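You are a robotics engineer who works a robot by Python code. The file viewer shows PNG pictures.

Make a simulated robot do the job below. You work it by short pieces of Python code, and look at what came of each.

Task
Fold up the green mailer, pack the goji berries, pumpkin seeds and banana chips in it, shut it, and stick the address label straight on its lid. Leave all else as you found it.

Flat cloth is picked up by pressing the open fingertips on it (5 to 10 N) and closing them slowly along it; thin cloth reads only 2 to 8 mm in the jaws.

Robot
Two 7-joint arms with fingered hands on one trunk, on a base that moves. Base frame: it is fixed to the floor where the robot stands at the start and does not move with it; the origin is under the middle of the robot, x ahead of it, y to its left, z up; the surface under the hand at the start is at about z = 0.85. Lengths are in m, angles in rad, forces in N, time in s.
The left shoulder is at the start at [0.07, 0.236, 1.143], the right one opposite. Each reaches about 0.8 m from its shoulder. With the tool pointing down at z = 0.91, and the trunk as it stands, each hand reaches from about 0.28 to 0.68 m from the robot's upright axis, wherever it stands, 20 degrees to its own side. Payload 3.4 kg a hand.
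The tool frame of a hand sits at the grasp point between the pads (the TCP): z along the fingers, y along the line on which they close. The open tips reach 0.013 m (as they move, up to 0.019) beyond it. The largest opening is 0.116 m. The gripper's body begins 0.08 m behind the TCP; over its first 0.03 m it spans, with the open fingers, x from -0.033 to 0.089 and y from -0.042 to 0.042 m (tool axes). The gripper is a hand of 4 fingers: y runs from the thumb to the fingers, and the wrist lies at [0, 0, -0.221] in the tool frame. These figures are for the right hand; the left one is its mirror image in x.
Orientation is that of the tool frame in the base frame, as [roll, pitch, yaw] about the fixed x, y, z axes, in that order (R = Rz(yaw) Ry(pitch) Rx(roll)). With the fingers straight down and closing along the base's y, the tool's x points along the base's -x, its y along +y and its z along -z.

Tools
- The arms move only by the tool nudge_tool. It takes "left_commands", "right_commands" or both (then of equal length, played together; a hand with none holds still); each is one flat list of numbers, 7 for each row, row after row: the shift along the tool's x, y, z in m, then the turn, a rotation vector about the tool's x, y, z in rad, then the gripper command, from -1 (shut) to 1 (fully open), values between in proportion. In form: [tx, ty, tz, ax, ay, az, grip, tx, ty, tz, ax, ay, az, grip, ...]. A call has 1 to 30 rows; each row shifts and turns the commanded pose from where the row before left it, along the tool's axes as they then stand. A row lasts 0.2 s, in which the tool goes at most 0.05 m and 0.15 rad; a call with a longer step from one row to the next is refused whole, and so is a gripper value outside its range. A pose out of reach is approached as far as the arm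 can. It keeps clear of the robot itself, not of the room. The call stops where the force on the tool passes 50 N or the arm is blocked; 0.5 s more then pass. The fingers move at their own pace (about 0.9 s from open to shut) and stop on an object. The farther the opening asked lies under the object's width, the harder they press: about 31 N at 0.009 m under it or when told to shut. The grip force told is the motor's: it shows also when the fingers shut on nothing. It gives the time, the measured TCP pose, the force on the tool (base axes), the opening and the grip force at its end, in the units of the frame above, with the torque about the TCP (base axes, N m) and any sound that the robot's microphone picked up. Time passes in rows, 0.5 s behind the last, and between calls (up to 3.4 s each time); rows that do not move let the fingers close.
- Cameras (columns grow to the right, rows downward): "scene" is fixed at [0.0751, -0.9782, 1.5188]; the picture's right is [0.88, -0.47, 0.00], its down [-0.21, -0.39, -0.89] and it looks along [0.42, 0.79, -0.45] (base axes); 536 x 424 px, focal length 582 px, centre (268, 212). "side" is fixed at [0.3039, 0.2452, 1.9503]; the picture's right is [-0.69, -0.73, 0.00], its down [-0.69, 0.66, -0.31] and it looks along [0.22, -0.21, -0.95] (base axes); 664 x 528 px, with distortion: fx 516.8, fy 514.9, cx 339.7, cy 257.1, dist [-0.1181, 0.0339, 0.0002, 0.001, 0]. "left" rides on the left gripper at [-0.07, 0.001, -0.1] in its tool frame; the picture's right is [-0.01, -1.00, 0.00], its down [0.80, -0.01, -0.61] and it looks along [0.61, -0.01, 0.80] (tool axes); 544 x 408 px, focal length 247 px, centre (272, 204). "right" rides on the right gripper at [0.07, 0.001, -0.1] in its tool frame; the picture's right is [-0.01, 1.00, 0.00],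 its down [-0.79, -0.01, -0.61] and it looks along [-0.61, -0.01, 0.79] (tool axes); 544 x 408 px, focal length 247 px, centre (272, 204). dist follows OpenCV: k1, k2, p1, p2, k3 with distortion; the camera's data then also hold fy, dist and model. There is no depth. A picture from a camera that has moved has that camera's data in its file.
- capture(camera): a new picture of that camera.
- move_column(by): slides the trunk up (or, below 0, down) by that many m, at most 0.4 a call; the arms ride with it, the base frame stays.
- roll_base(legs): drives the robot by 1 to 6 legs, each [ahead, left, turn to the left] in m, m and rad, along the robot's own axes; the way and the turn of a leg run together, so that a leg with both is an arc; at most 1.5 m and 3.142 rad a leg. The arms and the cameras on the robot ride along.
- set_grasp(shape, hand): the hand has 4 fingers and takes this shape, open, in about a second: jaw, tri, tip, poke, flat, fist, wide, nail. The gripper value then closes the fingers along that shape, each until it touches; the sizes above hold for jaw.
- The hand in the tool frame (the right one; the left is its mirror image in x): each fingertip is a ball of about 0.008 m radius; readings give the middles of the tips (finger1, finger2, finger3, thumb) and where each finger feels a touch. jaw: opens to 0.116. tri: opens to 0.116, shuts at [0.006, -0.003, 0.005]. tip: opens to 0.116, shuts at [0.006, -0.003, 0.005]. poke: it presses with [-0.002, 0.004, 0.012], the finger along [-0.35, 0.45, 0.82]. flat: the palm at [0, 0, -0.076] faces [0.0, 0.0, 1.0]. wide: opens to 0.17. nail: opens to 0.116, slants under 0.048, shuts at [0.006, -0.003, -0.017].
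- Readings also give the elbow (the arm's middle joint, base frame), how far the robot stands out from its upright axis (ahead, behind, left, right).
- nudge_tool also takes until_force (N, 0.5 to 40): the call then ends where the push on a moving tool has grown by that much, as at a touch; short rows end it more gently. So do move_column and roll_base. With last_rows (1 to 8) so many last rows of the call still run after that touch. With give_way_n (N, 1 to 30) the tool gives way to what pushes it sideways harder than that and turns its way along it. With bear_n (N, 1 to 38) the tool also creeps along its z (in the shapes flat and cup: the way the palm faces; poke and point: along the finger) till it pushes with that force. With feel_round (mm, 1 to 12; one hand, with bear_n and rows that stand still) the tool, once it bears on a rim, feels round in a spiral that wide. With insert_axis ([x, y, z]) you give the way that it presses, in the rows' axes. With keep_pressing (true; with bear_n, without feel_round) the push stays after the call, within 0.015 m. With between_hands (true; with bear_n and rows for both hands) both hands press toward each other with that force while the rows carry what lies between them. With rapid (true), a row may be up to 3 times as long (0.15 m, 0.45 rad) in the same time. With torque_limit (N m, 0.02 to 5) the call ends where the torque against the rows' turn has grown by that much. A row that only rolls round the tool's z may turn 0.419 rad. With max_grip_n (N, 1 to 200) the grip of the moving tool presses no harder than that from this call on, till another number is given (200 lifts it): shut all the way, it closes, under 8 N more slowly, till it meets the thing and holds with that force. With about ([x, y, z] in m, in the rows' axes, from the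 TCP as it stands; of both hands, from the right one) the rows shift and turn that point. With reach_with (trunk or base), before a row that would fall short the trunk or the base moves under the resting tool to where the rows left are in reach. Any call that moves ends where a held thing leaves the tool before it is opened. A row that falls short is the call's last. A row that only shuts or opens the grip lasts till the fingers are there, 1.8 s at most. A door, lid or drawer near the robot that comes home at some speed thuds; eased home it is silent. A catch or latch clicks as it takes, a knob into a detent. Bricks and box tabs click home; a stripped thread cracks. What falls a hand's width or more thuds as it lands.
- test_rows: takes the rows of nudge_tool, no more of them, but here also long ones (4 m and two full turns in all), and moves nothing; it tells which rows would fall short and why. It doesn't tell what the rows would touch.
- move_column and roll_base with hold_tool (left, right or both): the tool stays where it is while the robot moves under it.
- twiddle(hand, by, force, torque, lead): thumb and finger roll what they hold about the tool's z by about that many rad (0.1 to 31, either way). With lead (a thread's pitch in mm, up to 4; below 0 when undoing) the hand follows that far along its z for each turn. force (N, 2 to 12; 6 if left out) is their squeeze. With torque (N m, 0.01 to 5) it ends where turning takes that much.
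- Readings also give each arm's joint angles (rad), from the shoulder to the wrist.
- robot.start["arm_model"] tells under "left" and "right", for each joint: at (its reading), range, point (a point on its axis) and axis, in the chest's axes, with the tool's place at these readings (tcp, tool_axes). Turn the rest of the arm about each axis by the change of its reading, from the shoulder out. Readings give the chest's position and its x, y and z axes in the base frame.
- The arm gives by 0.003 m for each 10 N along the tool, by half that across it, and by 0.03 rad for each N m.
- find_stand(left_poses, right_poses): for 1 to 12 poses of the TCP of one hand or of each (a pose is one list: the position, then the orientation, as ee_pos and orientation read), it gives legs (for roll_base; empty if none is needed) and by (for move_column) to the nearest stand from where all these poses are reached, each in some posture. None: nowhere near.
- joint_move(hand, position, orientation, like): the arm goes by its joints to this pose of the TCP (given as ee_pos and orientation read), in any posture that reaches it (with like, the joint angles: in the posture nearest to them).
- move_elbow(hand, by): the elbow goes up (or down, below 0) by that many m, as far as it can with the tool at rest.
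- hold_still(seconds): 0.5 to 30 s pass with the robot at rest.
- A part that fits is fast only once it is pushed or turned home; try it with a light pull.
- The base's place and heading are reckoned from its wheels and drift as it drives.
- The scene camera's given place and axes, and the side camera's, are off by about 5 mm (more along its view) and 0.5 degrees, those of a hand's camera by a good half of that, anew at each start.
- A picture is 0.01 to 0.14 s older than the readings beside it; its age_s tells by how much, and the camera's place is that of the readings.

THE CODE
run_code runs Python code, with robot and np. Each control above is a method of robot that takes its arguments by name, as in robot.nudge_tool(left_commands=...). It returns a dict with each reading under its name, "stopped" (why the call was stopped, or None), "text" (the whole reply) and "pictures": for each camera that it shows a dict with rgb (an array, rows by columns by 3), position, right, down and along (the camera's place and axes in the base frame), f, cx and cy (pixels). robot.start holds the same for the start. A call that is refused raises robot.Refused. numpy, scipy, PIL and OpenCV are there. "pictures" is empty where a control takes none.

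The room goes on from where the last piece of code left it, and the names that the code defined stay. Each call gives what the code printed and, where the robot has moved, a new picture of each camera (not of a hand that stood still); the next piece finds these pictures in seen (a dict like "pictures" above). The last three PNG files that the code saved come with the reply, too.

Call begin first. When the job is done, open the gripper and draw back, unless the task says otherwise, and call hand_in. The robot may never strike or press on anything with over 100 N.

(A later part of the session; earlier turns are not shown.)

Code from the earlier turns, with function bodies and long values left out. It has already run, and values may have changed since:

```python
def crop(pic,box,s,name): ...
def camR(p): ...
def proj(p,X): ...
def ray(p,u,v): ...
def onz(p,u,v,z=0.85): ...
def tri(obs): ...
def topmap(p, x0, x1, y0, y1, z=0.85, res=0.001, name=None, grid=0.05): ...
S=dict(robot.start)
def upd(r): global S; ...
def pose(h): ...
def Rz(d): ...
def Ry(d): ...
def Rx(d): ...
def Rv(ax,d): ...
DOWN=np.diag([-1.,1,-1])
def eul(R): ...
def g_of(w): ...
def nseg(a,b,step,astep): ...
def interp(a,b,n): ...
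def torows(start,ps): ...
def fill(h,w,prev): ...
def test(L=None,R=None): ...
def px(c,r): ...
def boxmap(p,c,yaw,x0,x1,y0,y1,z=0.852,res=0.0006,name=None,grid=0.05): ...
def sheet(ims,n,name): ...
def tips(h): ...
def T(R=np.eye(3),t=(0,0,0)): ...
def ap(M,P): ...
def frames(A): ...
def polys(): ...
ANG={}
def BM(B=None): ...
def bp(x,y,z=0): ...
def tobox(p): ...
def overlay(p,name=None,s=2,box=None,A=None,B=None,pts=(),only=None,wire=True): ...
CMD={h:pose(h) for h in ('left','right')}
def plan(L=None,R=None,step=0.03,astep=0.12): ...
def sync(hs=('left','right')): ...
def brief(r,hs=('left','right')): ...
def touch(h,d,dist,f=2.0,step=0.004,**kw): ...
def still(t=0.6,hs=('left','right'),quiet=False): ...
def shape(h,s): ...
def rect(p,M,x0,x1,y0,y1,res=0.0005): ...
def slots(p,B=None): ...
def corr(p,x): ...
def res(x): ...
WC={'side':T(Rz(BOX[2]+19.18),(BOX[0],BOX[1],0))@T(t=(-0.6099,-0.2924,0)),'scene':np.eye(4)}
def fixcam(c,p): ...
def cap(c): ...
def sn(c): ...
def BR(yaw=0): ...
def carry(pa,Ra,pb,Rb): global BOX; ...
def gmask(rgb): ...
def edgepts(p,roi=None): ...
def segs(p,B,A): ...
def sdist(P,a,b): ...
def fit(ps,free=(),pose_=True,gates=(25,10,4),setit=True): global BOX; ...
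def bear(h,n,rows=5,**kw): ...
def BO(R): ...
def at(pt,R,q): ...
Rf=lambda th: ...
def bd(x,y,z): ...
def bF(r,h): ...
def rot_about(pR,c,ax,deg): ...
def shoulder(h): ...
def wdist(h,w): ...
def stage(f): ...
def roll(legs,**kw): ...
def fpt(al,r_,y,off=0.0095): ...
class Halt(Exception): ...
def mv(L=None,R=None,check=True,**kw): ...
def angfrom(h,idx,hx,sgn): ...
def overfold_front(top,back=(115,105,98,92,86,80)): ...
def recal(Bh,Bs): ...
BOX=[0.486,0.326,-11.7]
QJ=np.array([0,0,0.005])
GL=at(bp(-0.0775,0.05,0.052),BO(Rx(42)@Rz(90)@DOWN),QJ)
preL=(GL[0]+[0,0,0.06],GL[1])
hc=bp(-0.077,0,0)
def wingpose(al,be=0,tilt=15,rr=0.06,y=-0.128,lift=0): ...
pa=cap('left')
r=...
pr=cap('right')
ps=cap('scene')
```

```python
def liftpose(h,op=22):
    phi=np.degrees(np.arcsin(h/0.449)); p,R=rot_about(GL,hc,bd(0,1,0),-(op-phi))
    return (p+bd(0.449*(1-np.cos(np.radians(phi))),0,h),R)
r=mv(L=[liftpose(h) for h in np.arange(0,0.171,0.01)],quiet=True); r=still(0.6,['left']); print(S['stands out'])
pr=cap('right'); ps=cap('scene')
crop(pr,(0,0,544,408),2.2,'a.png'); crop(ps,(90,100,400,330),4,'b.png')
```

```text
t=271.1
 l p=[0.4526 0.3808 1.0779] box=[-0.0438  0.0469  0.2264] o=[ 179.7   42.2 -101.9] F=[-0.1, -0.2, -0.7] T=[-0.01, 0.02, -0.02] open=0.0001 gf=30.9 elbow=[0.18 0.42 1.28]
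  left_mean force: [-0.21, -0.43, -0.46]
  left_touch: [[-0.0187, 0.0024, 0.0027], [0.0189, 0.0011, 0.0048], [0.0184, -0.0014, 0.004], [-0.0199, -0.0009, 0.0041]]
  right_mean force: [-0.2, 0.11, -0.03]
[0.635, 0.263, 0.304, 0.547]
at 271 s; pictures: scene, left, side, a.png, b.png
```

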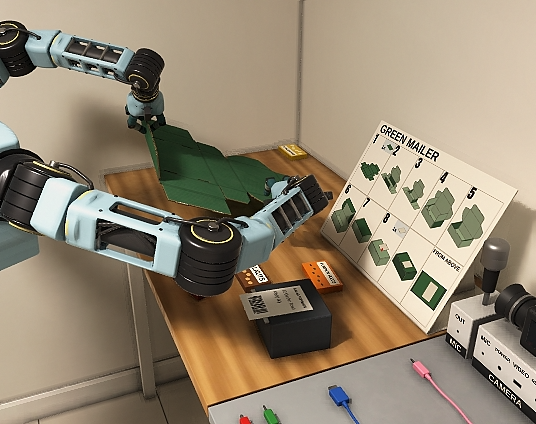

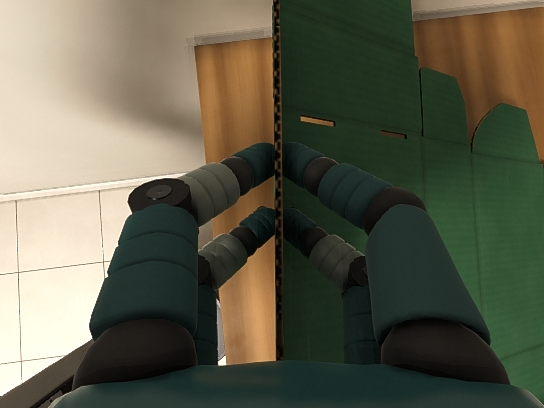

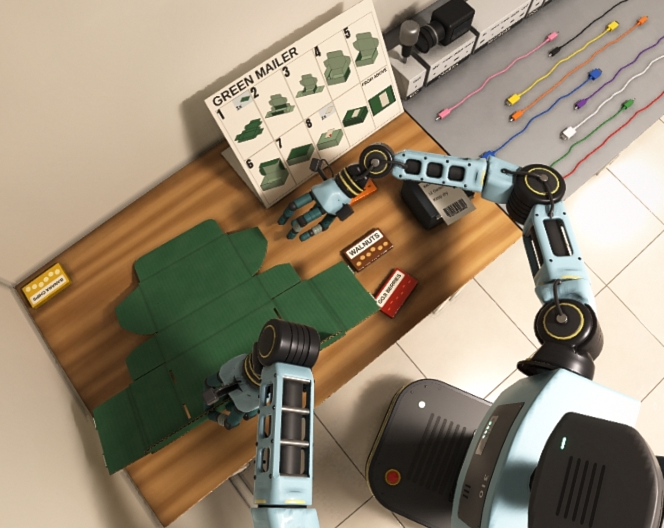

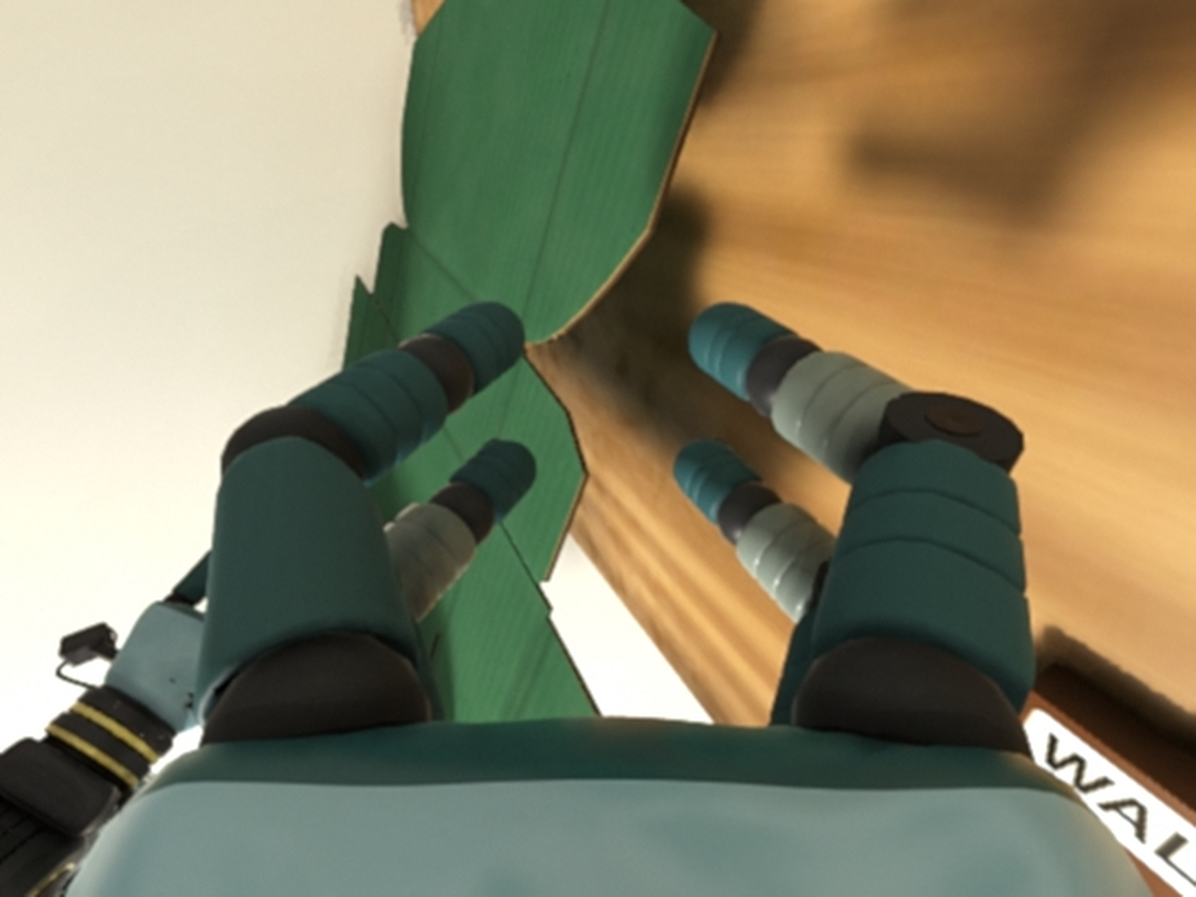

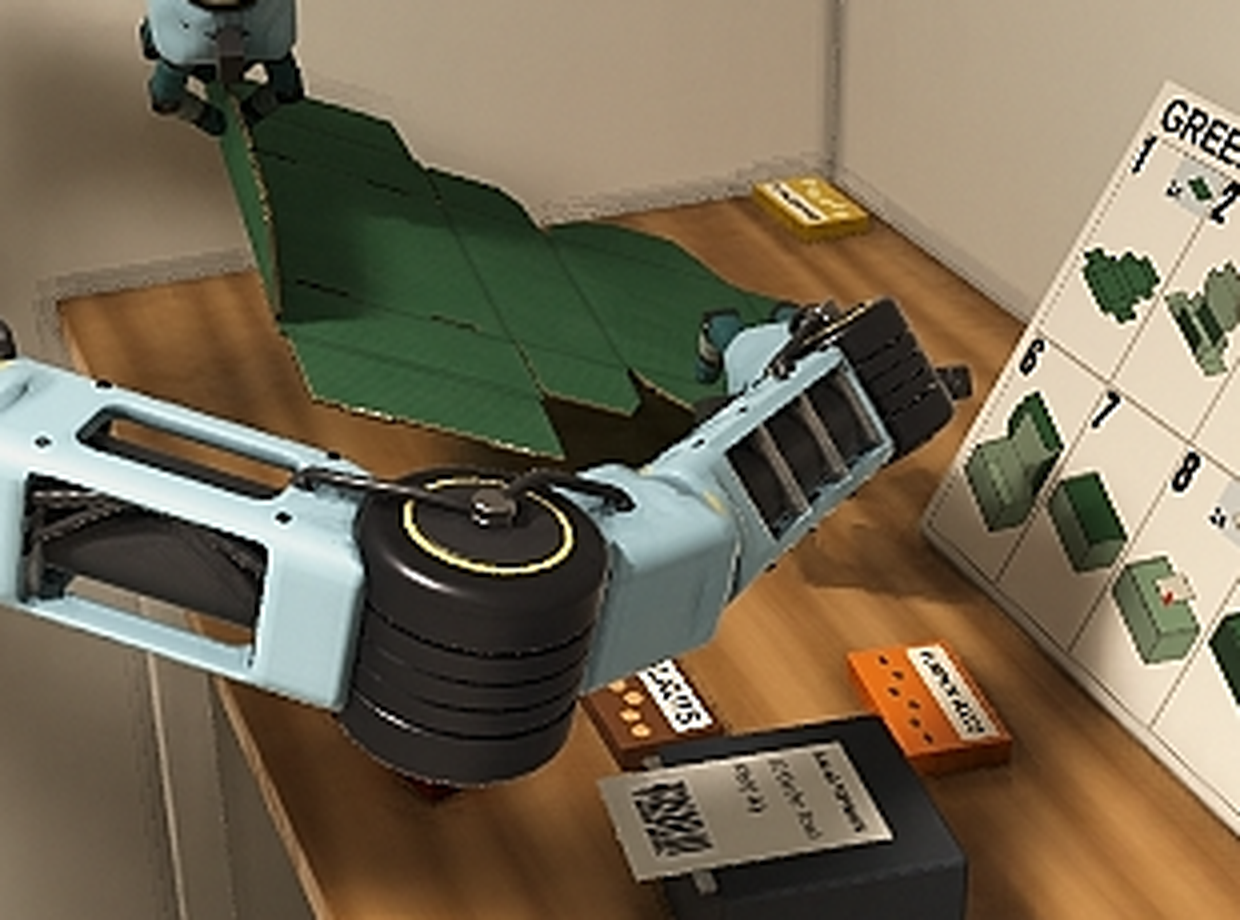

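```python
def onplane(p,u,v,axis,val):
    o=tobox(p['position']); d=Rz(-BOX[2])@ray(p,u,v); return o+d*(val-o[axis])/d[axis]
for nm,uv,y in [('notch',(527,345),-0.112),('wing66',(650,232),-0.177),('wing118',(716,33),-0.177),('ear4',(546,581),-0.1895),('ear59',(585,472),-0.1895),('side',(550,608),-0.198),('notchL',(406,226),0.112)]:
    print(nm,onplane(pr,uv[0]/2.2,uv[1]/2.2,1,y))
```

```text
notch [ 0.1724 -0.112   0.079 ]
wing66 [ 0.2346 -0.177   0.06  ]
wing118 [ 0.282  -0.177   0.0432]
ear4 [ 0.1125 -0.1895  0.1072]
ear59 [ 0.1611 -0.1895  0.0894]
side [ 0.1072 -0.198   0.1096]
notchL [0.1688 0.112  0.0844]
at 271 s; pictures: none, as the robot has not moved
```

```python
def forkpose(x,z,gam,tilt,y=-0.128):
    return at(bp(x,y,z),BO(Ry(-gam)@Rx(90-tilt)@Rz(180)@DOWN),QJ)
r=mv(R=[forkpose(0.229,0.063,-18,20,-0.205)+(g_of(0.024),)],step=0.015,until_force=3)
if r.get('stopped'): raise Halt('x')
p1=cap('right')
r=mv(R=[forkpose(0.229,0.062,-18,20,-0.128)],step=0.008,until_force=3); r=still(0.5,['right'])
crop(p1,(0,0,544,408),2,'a.png'); crop(cap('right'),(0,0,544,408),2,'b.png')
```

```text
t=273.5
 r p=[0.6665 0.0743 0.9184] box=[ 0.2278 -0.2099  0.0669] o=[-110.1   17.7  -11.5] F=[1.3, -0.8, -0.3] T=[0.02, 0.0, 0.04] open=0.0233 gf=0.0 elbow=[ 0.36 -0.24  1.05]
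  left_touch: [[-0.0193, 0.0022, 0.0033], [0.0177, 0.0023, 0.0039], [0.0188, -0.001, 0.0037], [-0.0185, -0.0008, 0.0035]]
t=277.1
 r p=[0.6802 0.1491 0.9172] box=[ 0.226  -0.1338  0.0657] o=[-110.    17.8  -11.6] F=[0.8, -0.3, 1.1] T=[0.0, 0.01, 0.0] open=0.0233 gf=0.0 elbow=[ 0.39 -0.19  1.05]
  left_touch: [[-0.0183, 0.0019, 0.0038], [0.0178, 0.0003, 0.0038], [0.0191, -0.0021, 0.0037], [-0.0202, -0.0009, 0.0037]]
t=277.7
 r p=[0.6802 0.149  0.9171] box=[ 0.2261 -0.1339  0.0656] o=[-110.    17.8  -11.6] F=[0.6, 0.2, -1.1] T=[-0.02, 0.02, -0.02] open=0.0233 gf=0.2 elbow=[ 0.39 -0.19  1.05]
  left_mean force: [-0.22, 0.0, -0.89]
  left_touch: [[-0.0189, 0.002, 0.0043], [0.0188, 0.001, 0.0035], [0.0193, -0.0019, 0.0036], [-0.0203, -0.001, 0.0034]]
  right_mean force: [-0.11, -0.05, -0.15]
at 278 s; pictures: scene, right, side, a.png, b.png
```

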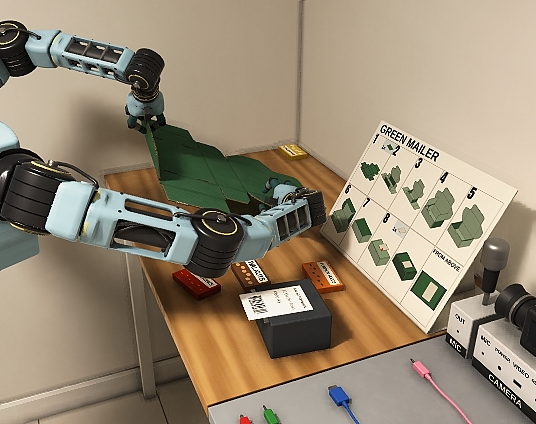

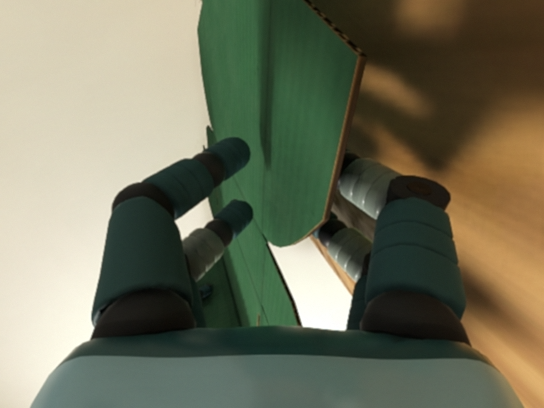

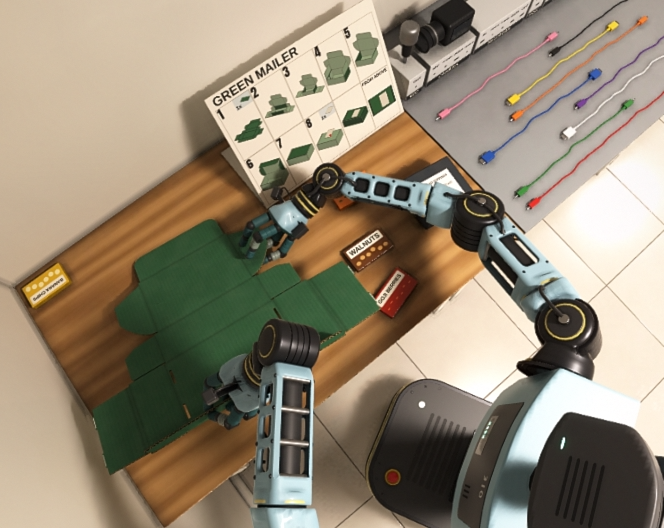

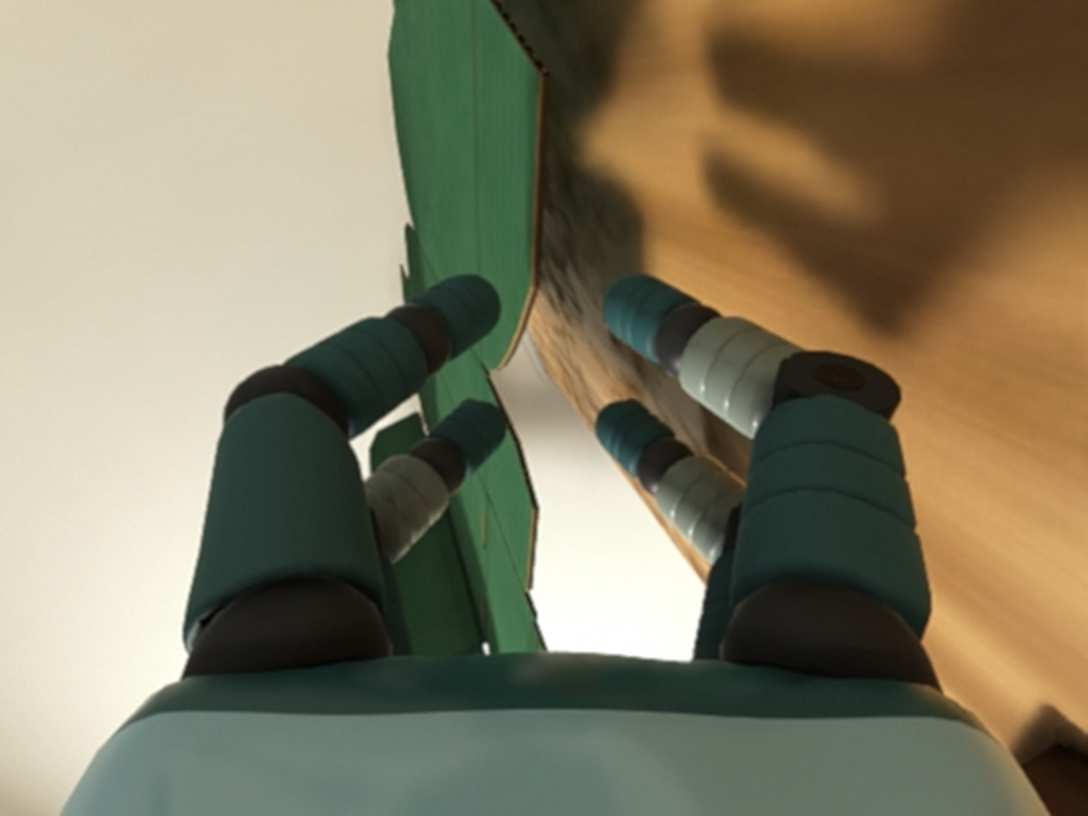

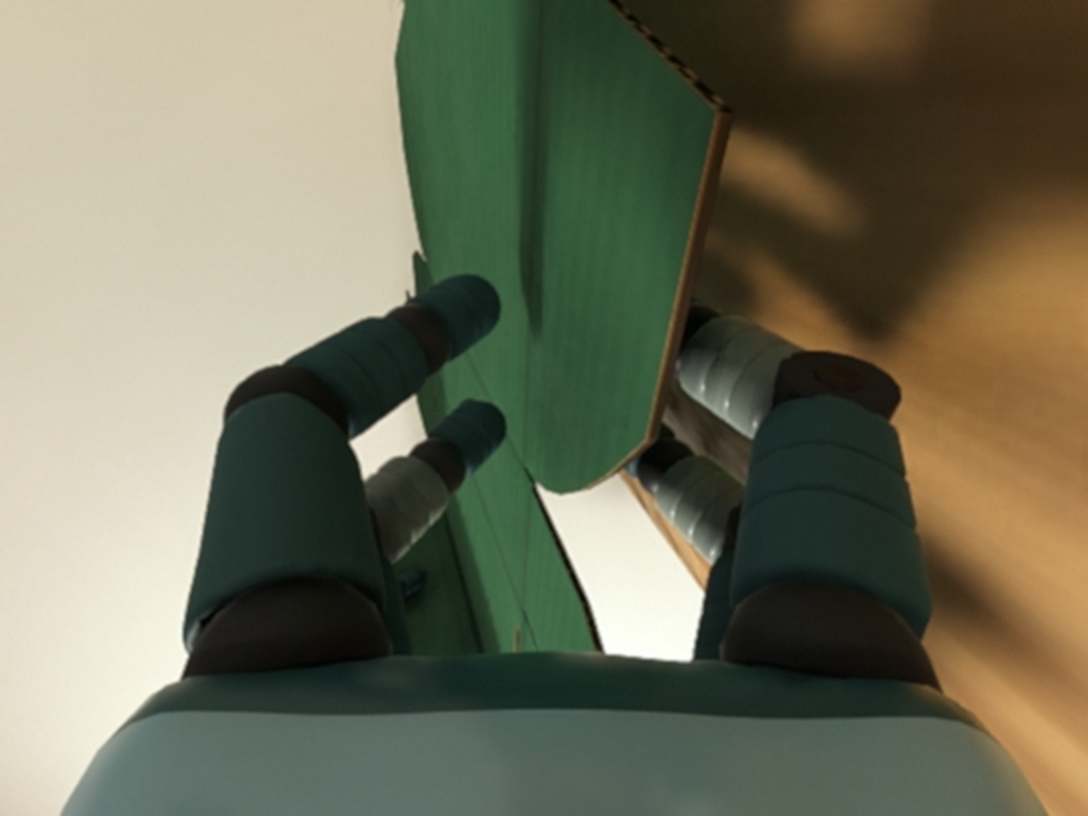

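```python
YW=-0.124
r=mv(R=[forkpose(0.229,0.062,-18,18,YW)+(g_of(0.005),)],step=0.005,quiet=True); r=still(0.5,['right'])
WL=[];WR=[]
for s in np.arange(0.05,1.001,0.05):
    gam=-22+34.1*s; op=22*(1-s)
    p,R=rot_about(GL,hc,bd(0,1,0),-(gam+op))
    WL.append((p+bd(0.229-0.291*np.cos(np.radians(gam))+0.076-0.0005*(1-s),0,0.0615-0.291*np.sin(np.radians(gam))),R))
    WR.append(forkpose(0.229,0.062,-18+30.1*s,18,YW))
print(WL[0][0]-CMD['left'][0])
r=mv(L=WL[:10],R=WR[:10],quiet=True); r=still(0.5)
r=mv(L=WL[10:],R=WR[10:],quiet=True); r=still(0.5)
```

```text
t=278.9
 r p=[0.6811 0.1517 0.916 ] box=[ 0.2264 -0.1311  0.0645] o=[-108.1   18.   -11.7] F=[0.4, -1.1, 0.1] T=[0.0, 0.05, -0.01] open=0.0065 gf=0.0 elbow=[ 0.38 -0.19  1.04]
  left_mean force: [0.35, 0.13, -0.45]
  left_touch: [[-0.0192, 0.0022, 0.0028], [0.0185, 0.0006, 0.004], [0.0184, -0.0016, 0.0044], [-0.0187, -0.0014, 0.004]]
  right_mean force: [-0.16, 0.29, -0.43]
  right_touch: [[0.019, 0.0033, 0.0019], None, [-0.0186, -0.0033, 0.0054], None]
[-0.0026  0.0005 -0.0076]
t=282.1
 l p=[0.4282 0.388  0.9918] box=[-0.0692  0.049   0.1403] o=[-172.2   41.6  -96.5] F=[-0.1, -0.1, -0.3] T=[-0.03, -0.04, 0.03] open=0.0001 gf=31.5 elbow=[0.18 0.46 1.25]
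 r p=[0.6829 0.1534 0.9143] box=[ 0.2278 -0.1291  0.0628] o=[-107.9    2.9  -11.6] F=[-0.3, -0.4, -0.1] T=[0.02, -0.02, 0.01] open=0.0047 gf=0.1 elbow=[ 0.38 -0.2   1.04]
  left_mean force: [0.01, -0.09, -0.73]
  left_touch: [[-0.0185, 0.002, 0.0025], [0.0177, 0.0002, 0.0037], [0.0197, -0.0023, 0.0031], [-0.0193, -0.0011, 0.004]]
  right_mean force: [-0.12, 0.09, -0.35]
  right_touch: [[0.0192, 0.0034, 0.0027], None, None, None]
t=285.1
 l p=[0.4276 0.3888 0.9076] box=[-0.0699  0.0497  0.0561] o=[-164.3   41.1  -91.2] F=[0.4, -0.5, 0.1] T=[-0.07, -0.07, 0.0] open=0.0001 gf=31.1 elbow=[0.19 0.46 1.21]
 r p=[0.6823 0.1539 0.9161] box=[ 0.2271 -0.1287  0.0646] o=[-107.9  -12.1  -11.7] F=[0.1, 0.4, -0.9] T=[0.03, -0.01, -0.02] open=0.0054 gf=0.1 elbow=[ 0.37 -0.21  1.03]
  left_mean force: [-0.18, 0.23, -0.11]
  left_touch: [[-0.0202, 0.0021, 0.0022], [0.0179, 0.0006, 0.0045], [0.0196, -0.0021, 0.004], [-0.0186, -0.001, 0.0034]]
  right_mean force: [0.08, -0.01, -1.01]
  right_touch: [None, [-0.0188, 0.004, 0.0023], None, None]
at 285 s; pictures: scene, right, left, side
```

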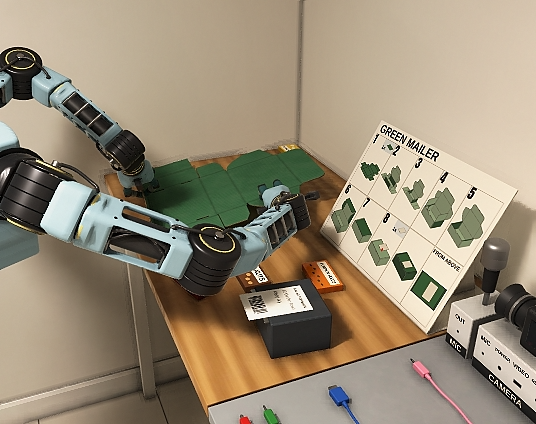

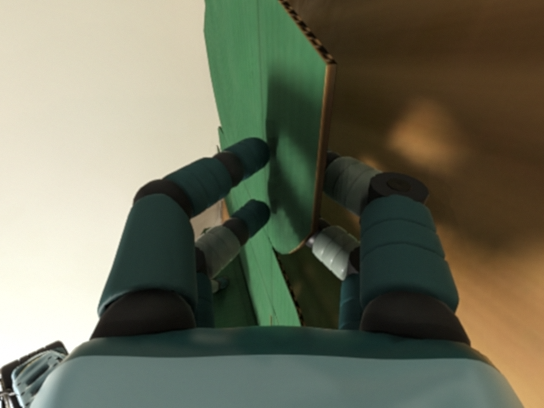

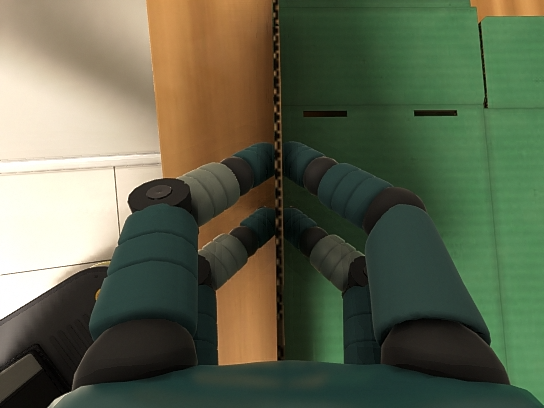

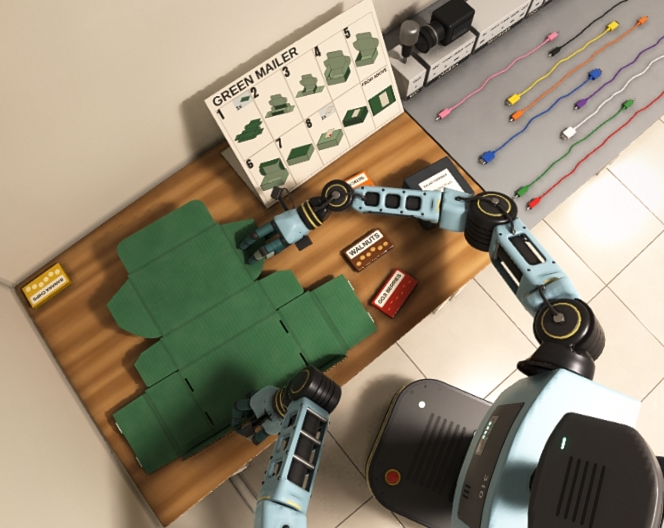

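```python
r=mv(L=[(None,None,g_of(0.035))],quiet=True)
r=mv(L=[(CMD['left'][0]+[0,0,0.07]+bd(-0.012,0,0),None)],quiet=True)
c=bp(0.0205,0,0); BOX=[c[0],c[1],BOX[2]]; YW=-0.124
RH=BO(Ry(-12)@Rz(180)@DOWN); QH=np.array([-0.019,0,0.005])
print(RH@QH)
r=mv(L=[at(bp(-0.028,0.0,0.13),RH,QH)+(g_of(0.06),)]); print(S['stands out'],S['left_joint angles'])
still(0.5,quiet=True); pl=cap('left')
def tilted(p,phi,A,name,**kw):
    global BM
    old=BM; M=old()@T(t=(-0.076,0,0))@T(Ry(-phi))@T(t=(0.076,0,0)); BM=lambda B=None:M
    try: overlay(p,name,A=A,**kw)
    finally: BM=old
tilted(pl,12.1,{'front':88},'a.png',s=2.2); tilted(cap('side'),12.1,{'front':88},'b.png',s=3,box=(60,170,430,510))
```

```text
[-0.0172  0.0036 -0.0088]
t=291.2
 l p=[0.4955 0.3263 0.9902] box=[-0.0113  0.0022  0.1387] o=[-179.7  -11.9  -11.9] F=[-0.1, -0.1, 0.1] T=[0.04, -0.02, -0.02] open=0.0591 gf=0.1 elbow=[0.18 0.48 1.2 ]
[0.699, 0.263, 0.359, 0.497] [1.801, 0.309, -1.695, 1.321, -1.431, 1.381, 1.967]
at 292 s; pictures: scene, left, side, a.png, b.png
```

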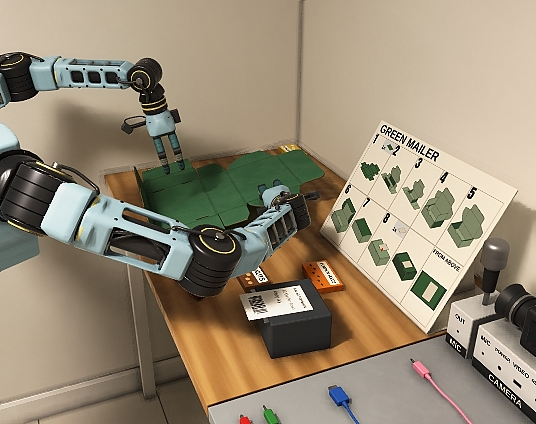

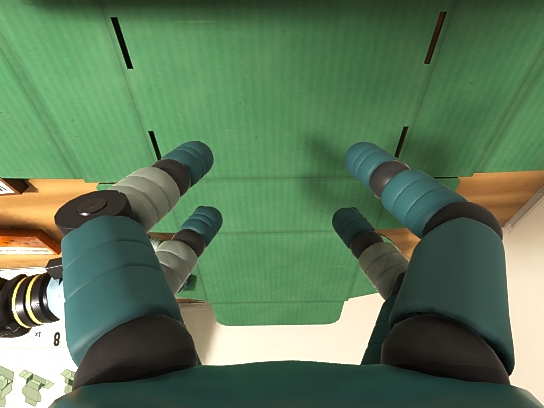

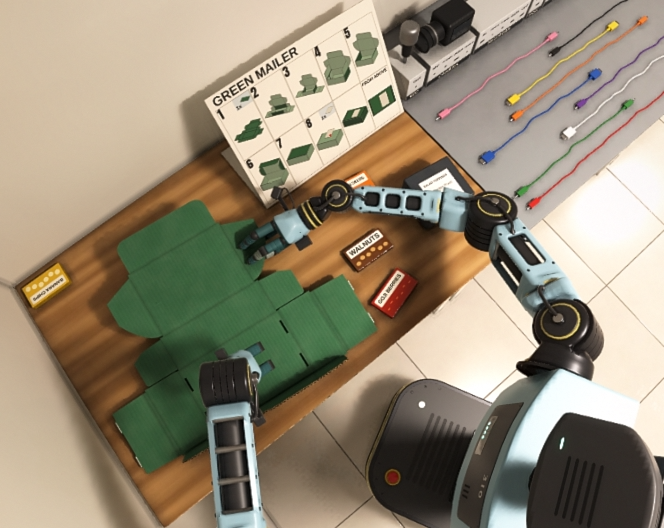

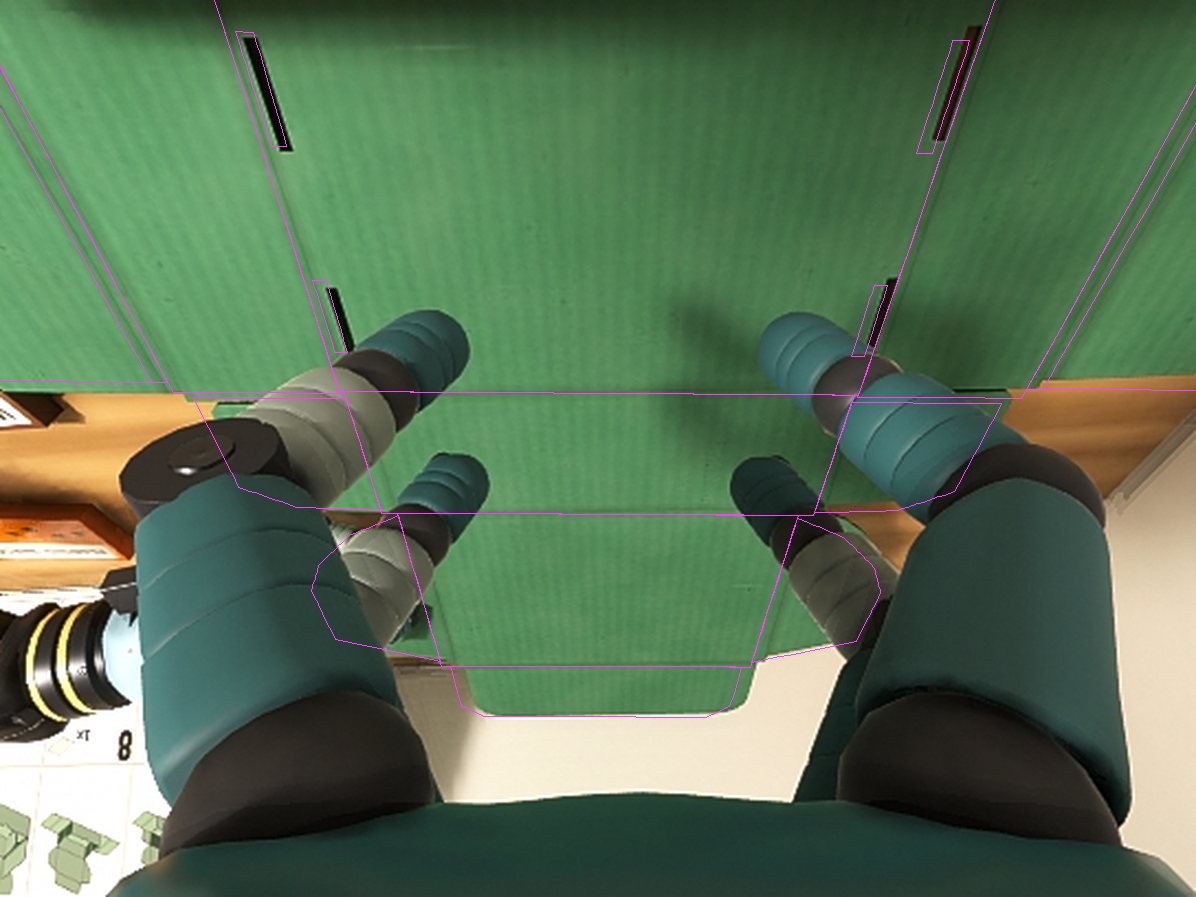

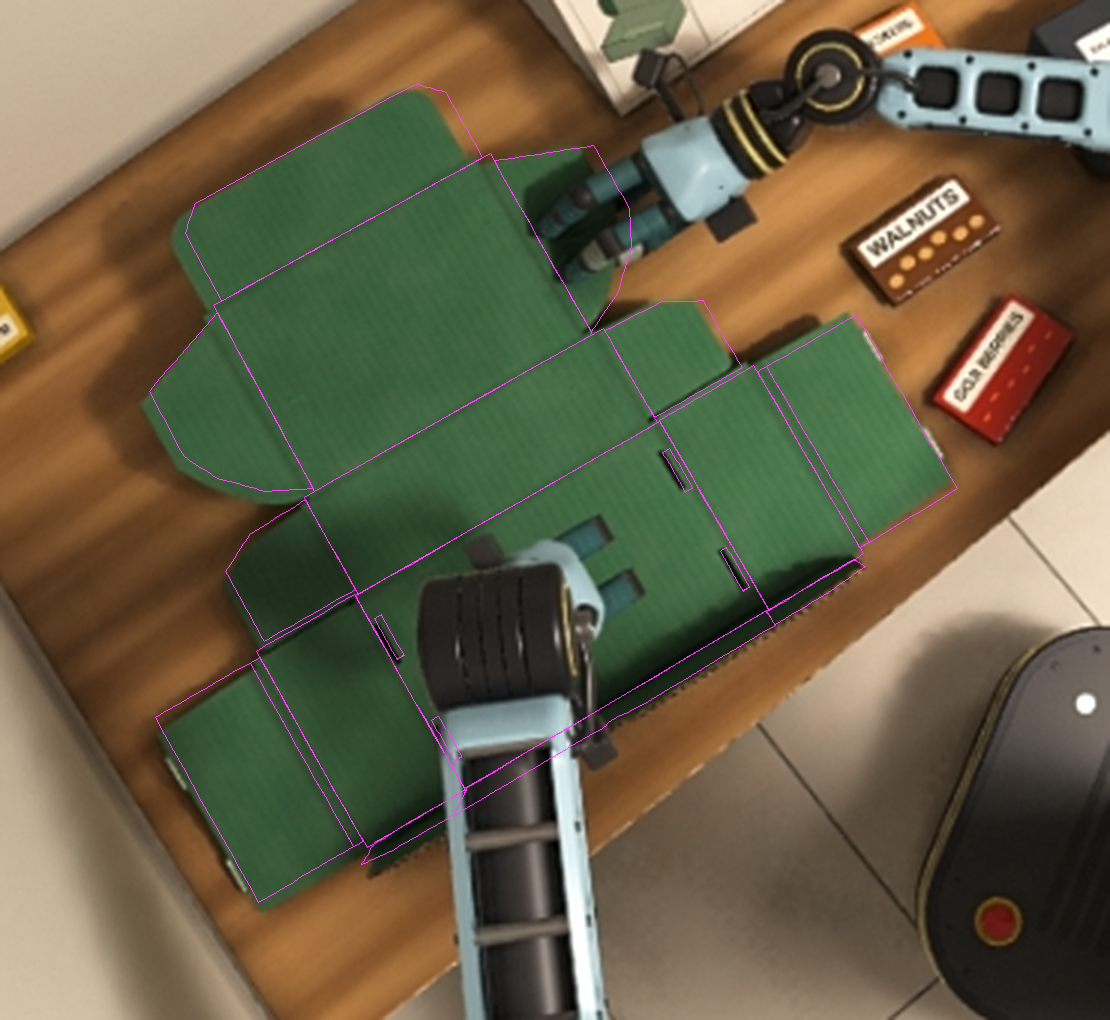

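```python
c=bp(0,0.004,0); BOX=[c[0],c[1],BOX[2]+0.9]
RH=BO(Ry(-12)@Rz(180)@DOWN)
print(tobox(tips('right')))
r=mv(L=[at(bp(-0.028,0.0,0.03),RH,QH)],quiet=True)
r=mv(L=[at(bp(-0.028,0.0,0.0215),RH,QH)],step=0.002,until_force=2.0)
xr=tobox(CMD['right'][0]+CMD['right'][1]@QJ); print(xr)
r=mv(L=[at(bp(-0.028,0.0,0.0115),RH,QH)],R=[forkpose(xr[0]-0.008,0.062,26,15,xr[1]+0.004)],step=0.001,astep=0.025); r=still(0.5)
r=bear('left',26,rows=6,keep_pressing=True)
pl=cap('left'); ANG['back']=26
overlay(pl,'a.png',2.2); overlay(cap('side'),'b.png',s=3,box=(60,170,430,510))
```

```text
[[ 0.2257 -0.1352  0.0576]
 [ 0.1886 -0.1341  0.0489]
 [ 0.1834 -0.1274  0.0694]
 [ 0.2214 -0.1293  0.077 ]]
t=294.7
 l p=[0.4957 0.3303 0.8813] box=[-0.0118  0.0024  0.0298] o=[-179.9  -11.8  -11.1] F=[0.9, 0.9, 0.0] T=[0.0, 0.04, -0.02] open=0.0591 gf=0.0 elbow=[0.19 0.48 1.15]
  right_touch: [None, [-0.0188, 0.0037, 0.0026], None, None]
[ 0.2065 -0.1313  0.062 ]
t=297.3
 l p=[0.4969 0.3298 0.8751] box=[-0.0106  0.0021  0.0236] o=[179.8 -11.7 -10.9] F=[1.5, 0.8, 9.8] T=[-0.06, 0.21, -0.05] open=0.0594 gf=0.1 elbow=[0.18 0.48 1.15]
 r p=[0.6748 0.158  0.9147] box=[ 0.1964 -0.1333  0.0632] o=[-105.1  -25.9  -10.9] F=[1.0, -1.3, -1.6] T=[-0.02, 0.01, -0.07] open=0.0057 gf=0.0 elbow=[ 0.36 -0.22  1.01]
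  left_touch: [[-0.0229, 0.0411, 0.0127], None, None, [-0.0228, -0.0419, 0.0134]]
  right_touch: [[0.0191, 0.0039, 0.002], None, None, None]
t=297.9
 l p=[0.4969 0.3298 0.8752] box=[-0.0106  0.0021  0.0237] o=[-179.9  -11.7  -11. ] F=[1.8, 0.4, 9.2] T=[-0.1, 0.2, 0.0] open=0.0595 gf=0.0 elbow=[0.19 0.48 1.15]
 r p=[0.6747 0.1582 0.9148] box=[ 0.1962 -0.1331  0.0633] o=[-105.3  -26.   -10.8] F=[1.1, -0.8, -1.5] T=[-0.02, 0.04, 0.0] open=0.0049 gf=0.1 elbow=[ 0.36 -0.22  1.01]
  left_mean force: [1.8, 0.46, 9.22]
  left_touch: [[-0.0226, 0.0426, 0.0129], None, None, [-0.0244, -0.042, 0.0133]]
  right_mean force: [0.93, -1.2, -1.73]
  right_touch: [[0.0186, 0.0031, 0.0027], None, None, None]
t=299.7
 l p=[0.4972 0.3296 0.8709] box=[-0.0102  0.002   0.0194] o=[-179.8  -11.3  -10.8] F=[-1.2, 1.2, 26.2] T=[0.1, 0.53, 0.03] open=0.0601 gf=0.1 elbow=[0.19 0.48 1.14]
  left_mean force: [0.28, 0.36, 20.52]
  left_still pressing with: 26
  left_touch: [[-0.0229, 0.0407, 0.0135], None, None, [-0.0226, -0.042, 0.0121]]
  right_mean force: [0.32, -0.06, -2.79]
  right_touch: [[0.0181, 0.0029, 0.0037], [-0.0194, 0.0051, 0.0032], None, None]
at 300 s; pictures: scene, right, left, side, a.png, b.png
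```

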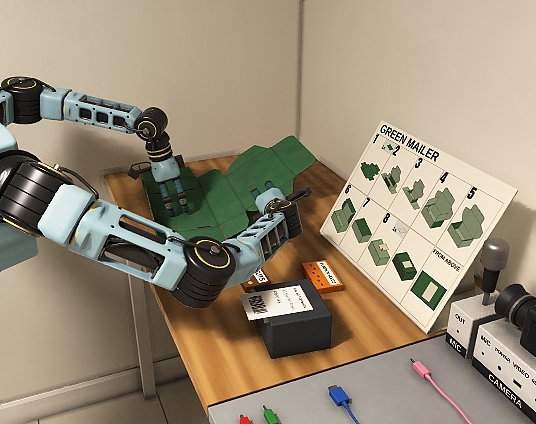

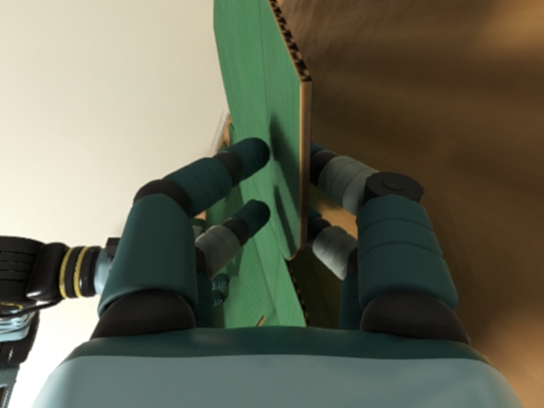

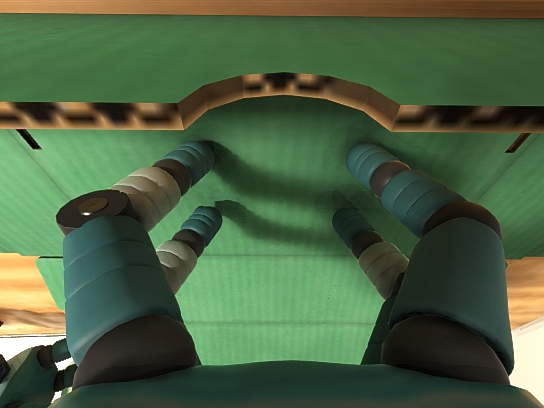

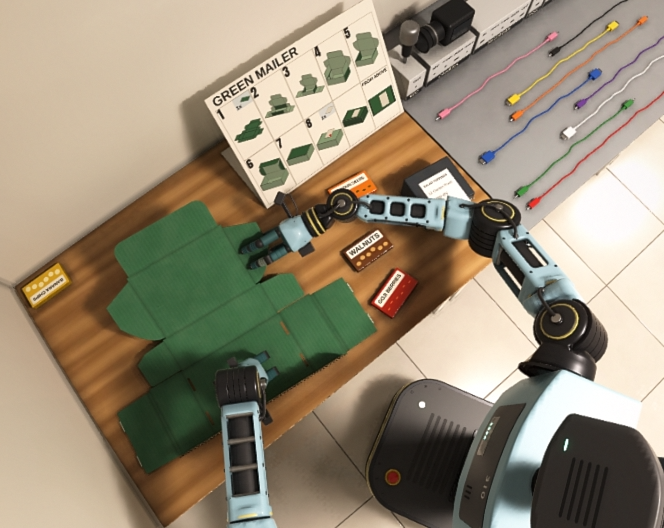

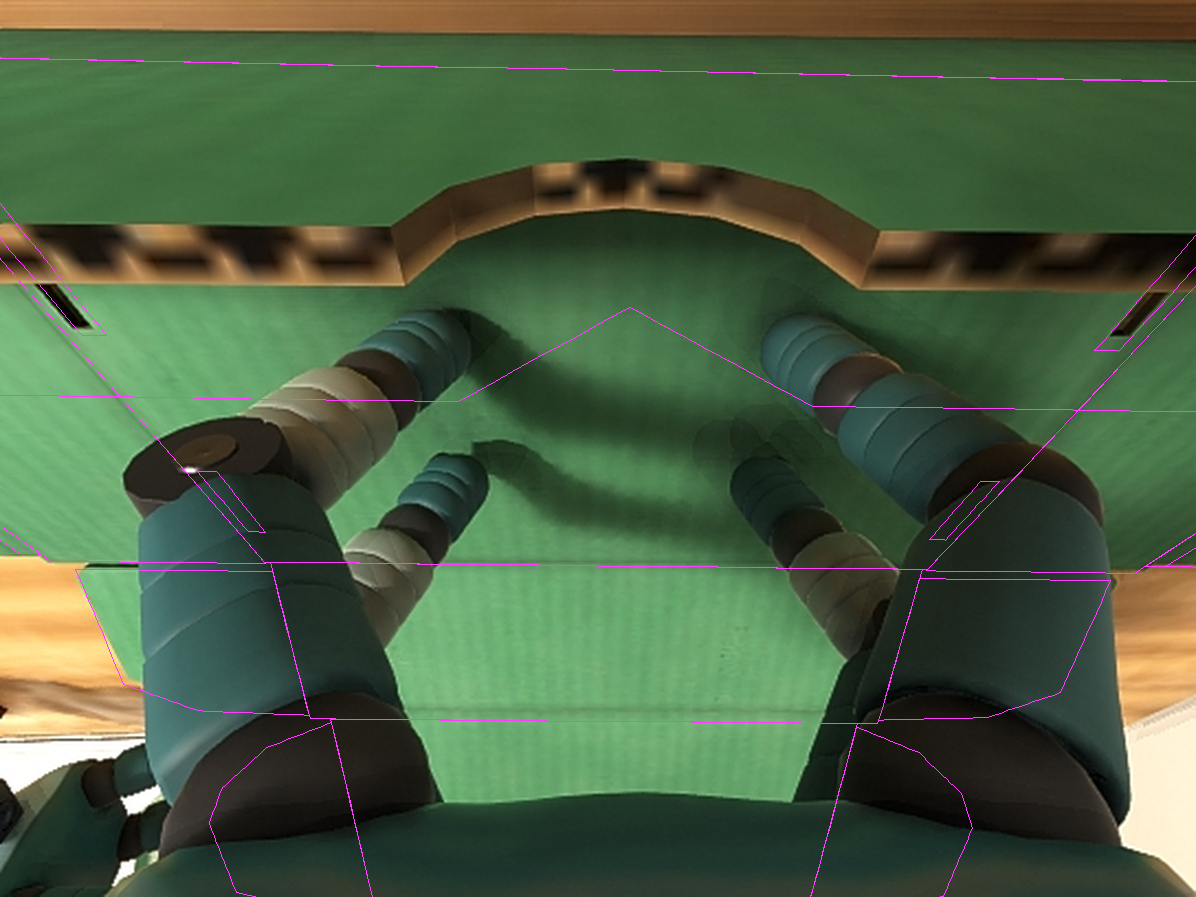

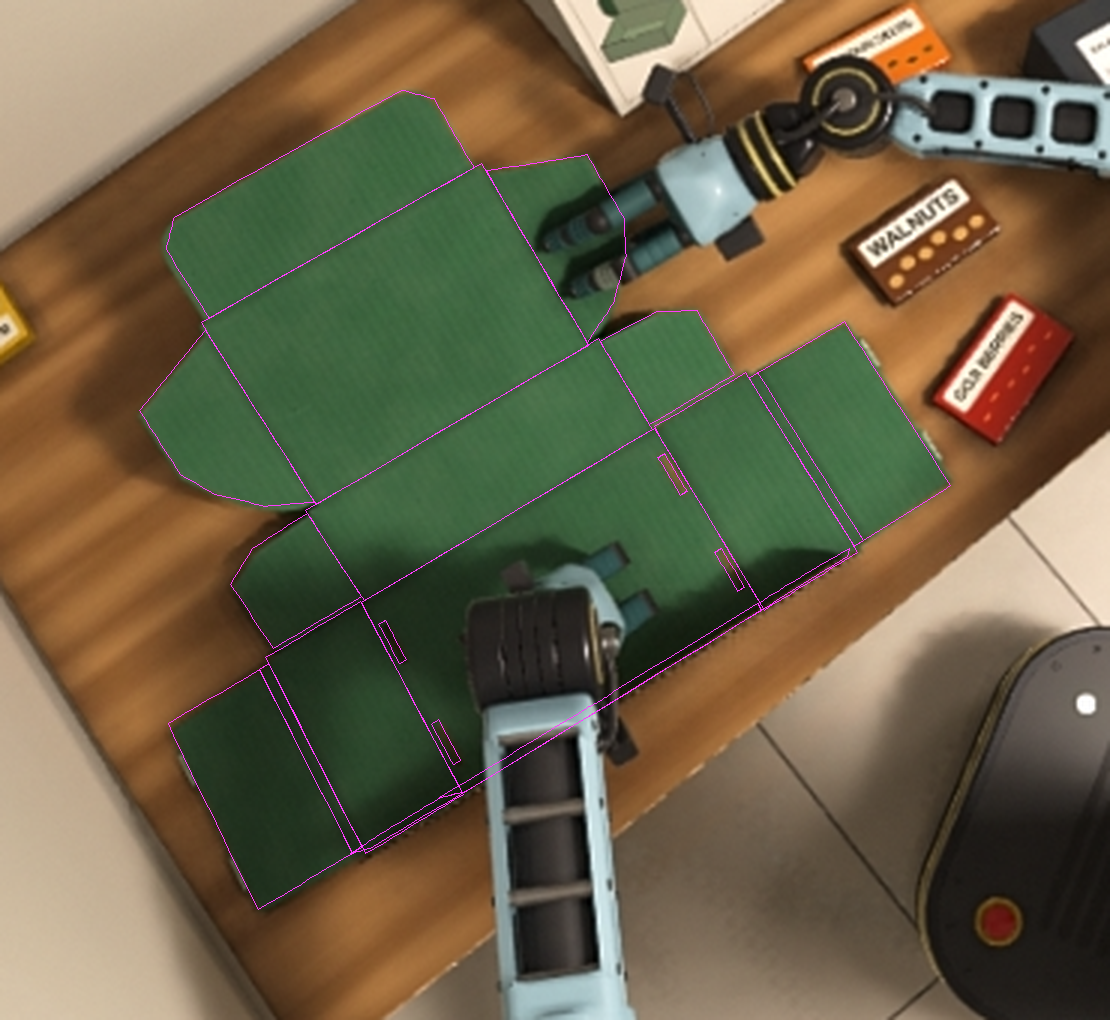

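```python
def tl(a): return np.interp(a,[26,80,128],[15,0,-12])
def bw(a,be=0,y=-0.124,dz=0): return wingpose(a,be,tl(a),rr=0.058,y=y,lift=dz)
for als in (range(29,51,3),range(53,78,3),range(80,102,3)):
    r=mv(R=[bw(a,-np.clip((a-70)/4,0,8)) for a in als],quiet=True); r=still(0.5,quiet=True); print(als[-1],bF(r,'right'),r['right_torque'],r.get('right_touch'),bF(r,'left'),r['right_opening'],r['right_elbow'])
    if np.linalg.norm(bF(r,'right'))>14: break
ANG.update(back=als[-1],lid=-7)
overlay(cap('left'),'a.png',2.2); overlay(cap('side'),'b.png',s=3,box=(60,170,430,510))
```

```text
50 [ 1.988  -1.4023 -1.65  ] [-0.06, -0.06, -0.02] [None, [-0.0196, 0.0032, 0.0038], None, None] [-0.2077  1.7827 27.25  ] 0.0053 [0.3347, -0.2347, 0.9964]
77 [ 2.4899 -1.2048 -0.42  ] [-0.05, -0.02, -0.01] [None, [-0.0192, 0.0043, 0.0049], None, None] [-0.0366  2.0596 26.94  ] 0.005 [0.3138, -0.2384, 0.972]
101 [ 1.6168 -0.5773  0.92  ] [0.0, -0.05, 0.02] [None, [-0.0196, 0.0048, 0.0056], None, [0.0201, -0.0043, 0.0043]] [-0.0024  1.9338 26.28  ] 0.005 [0.2947, -0.2376, 0.9574]
at 308 s; pictures: scene, right, side, a.png, b.png
```

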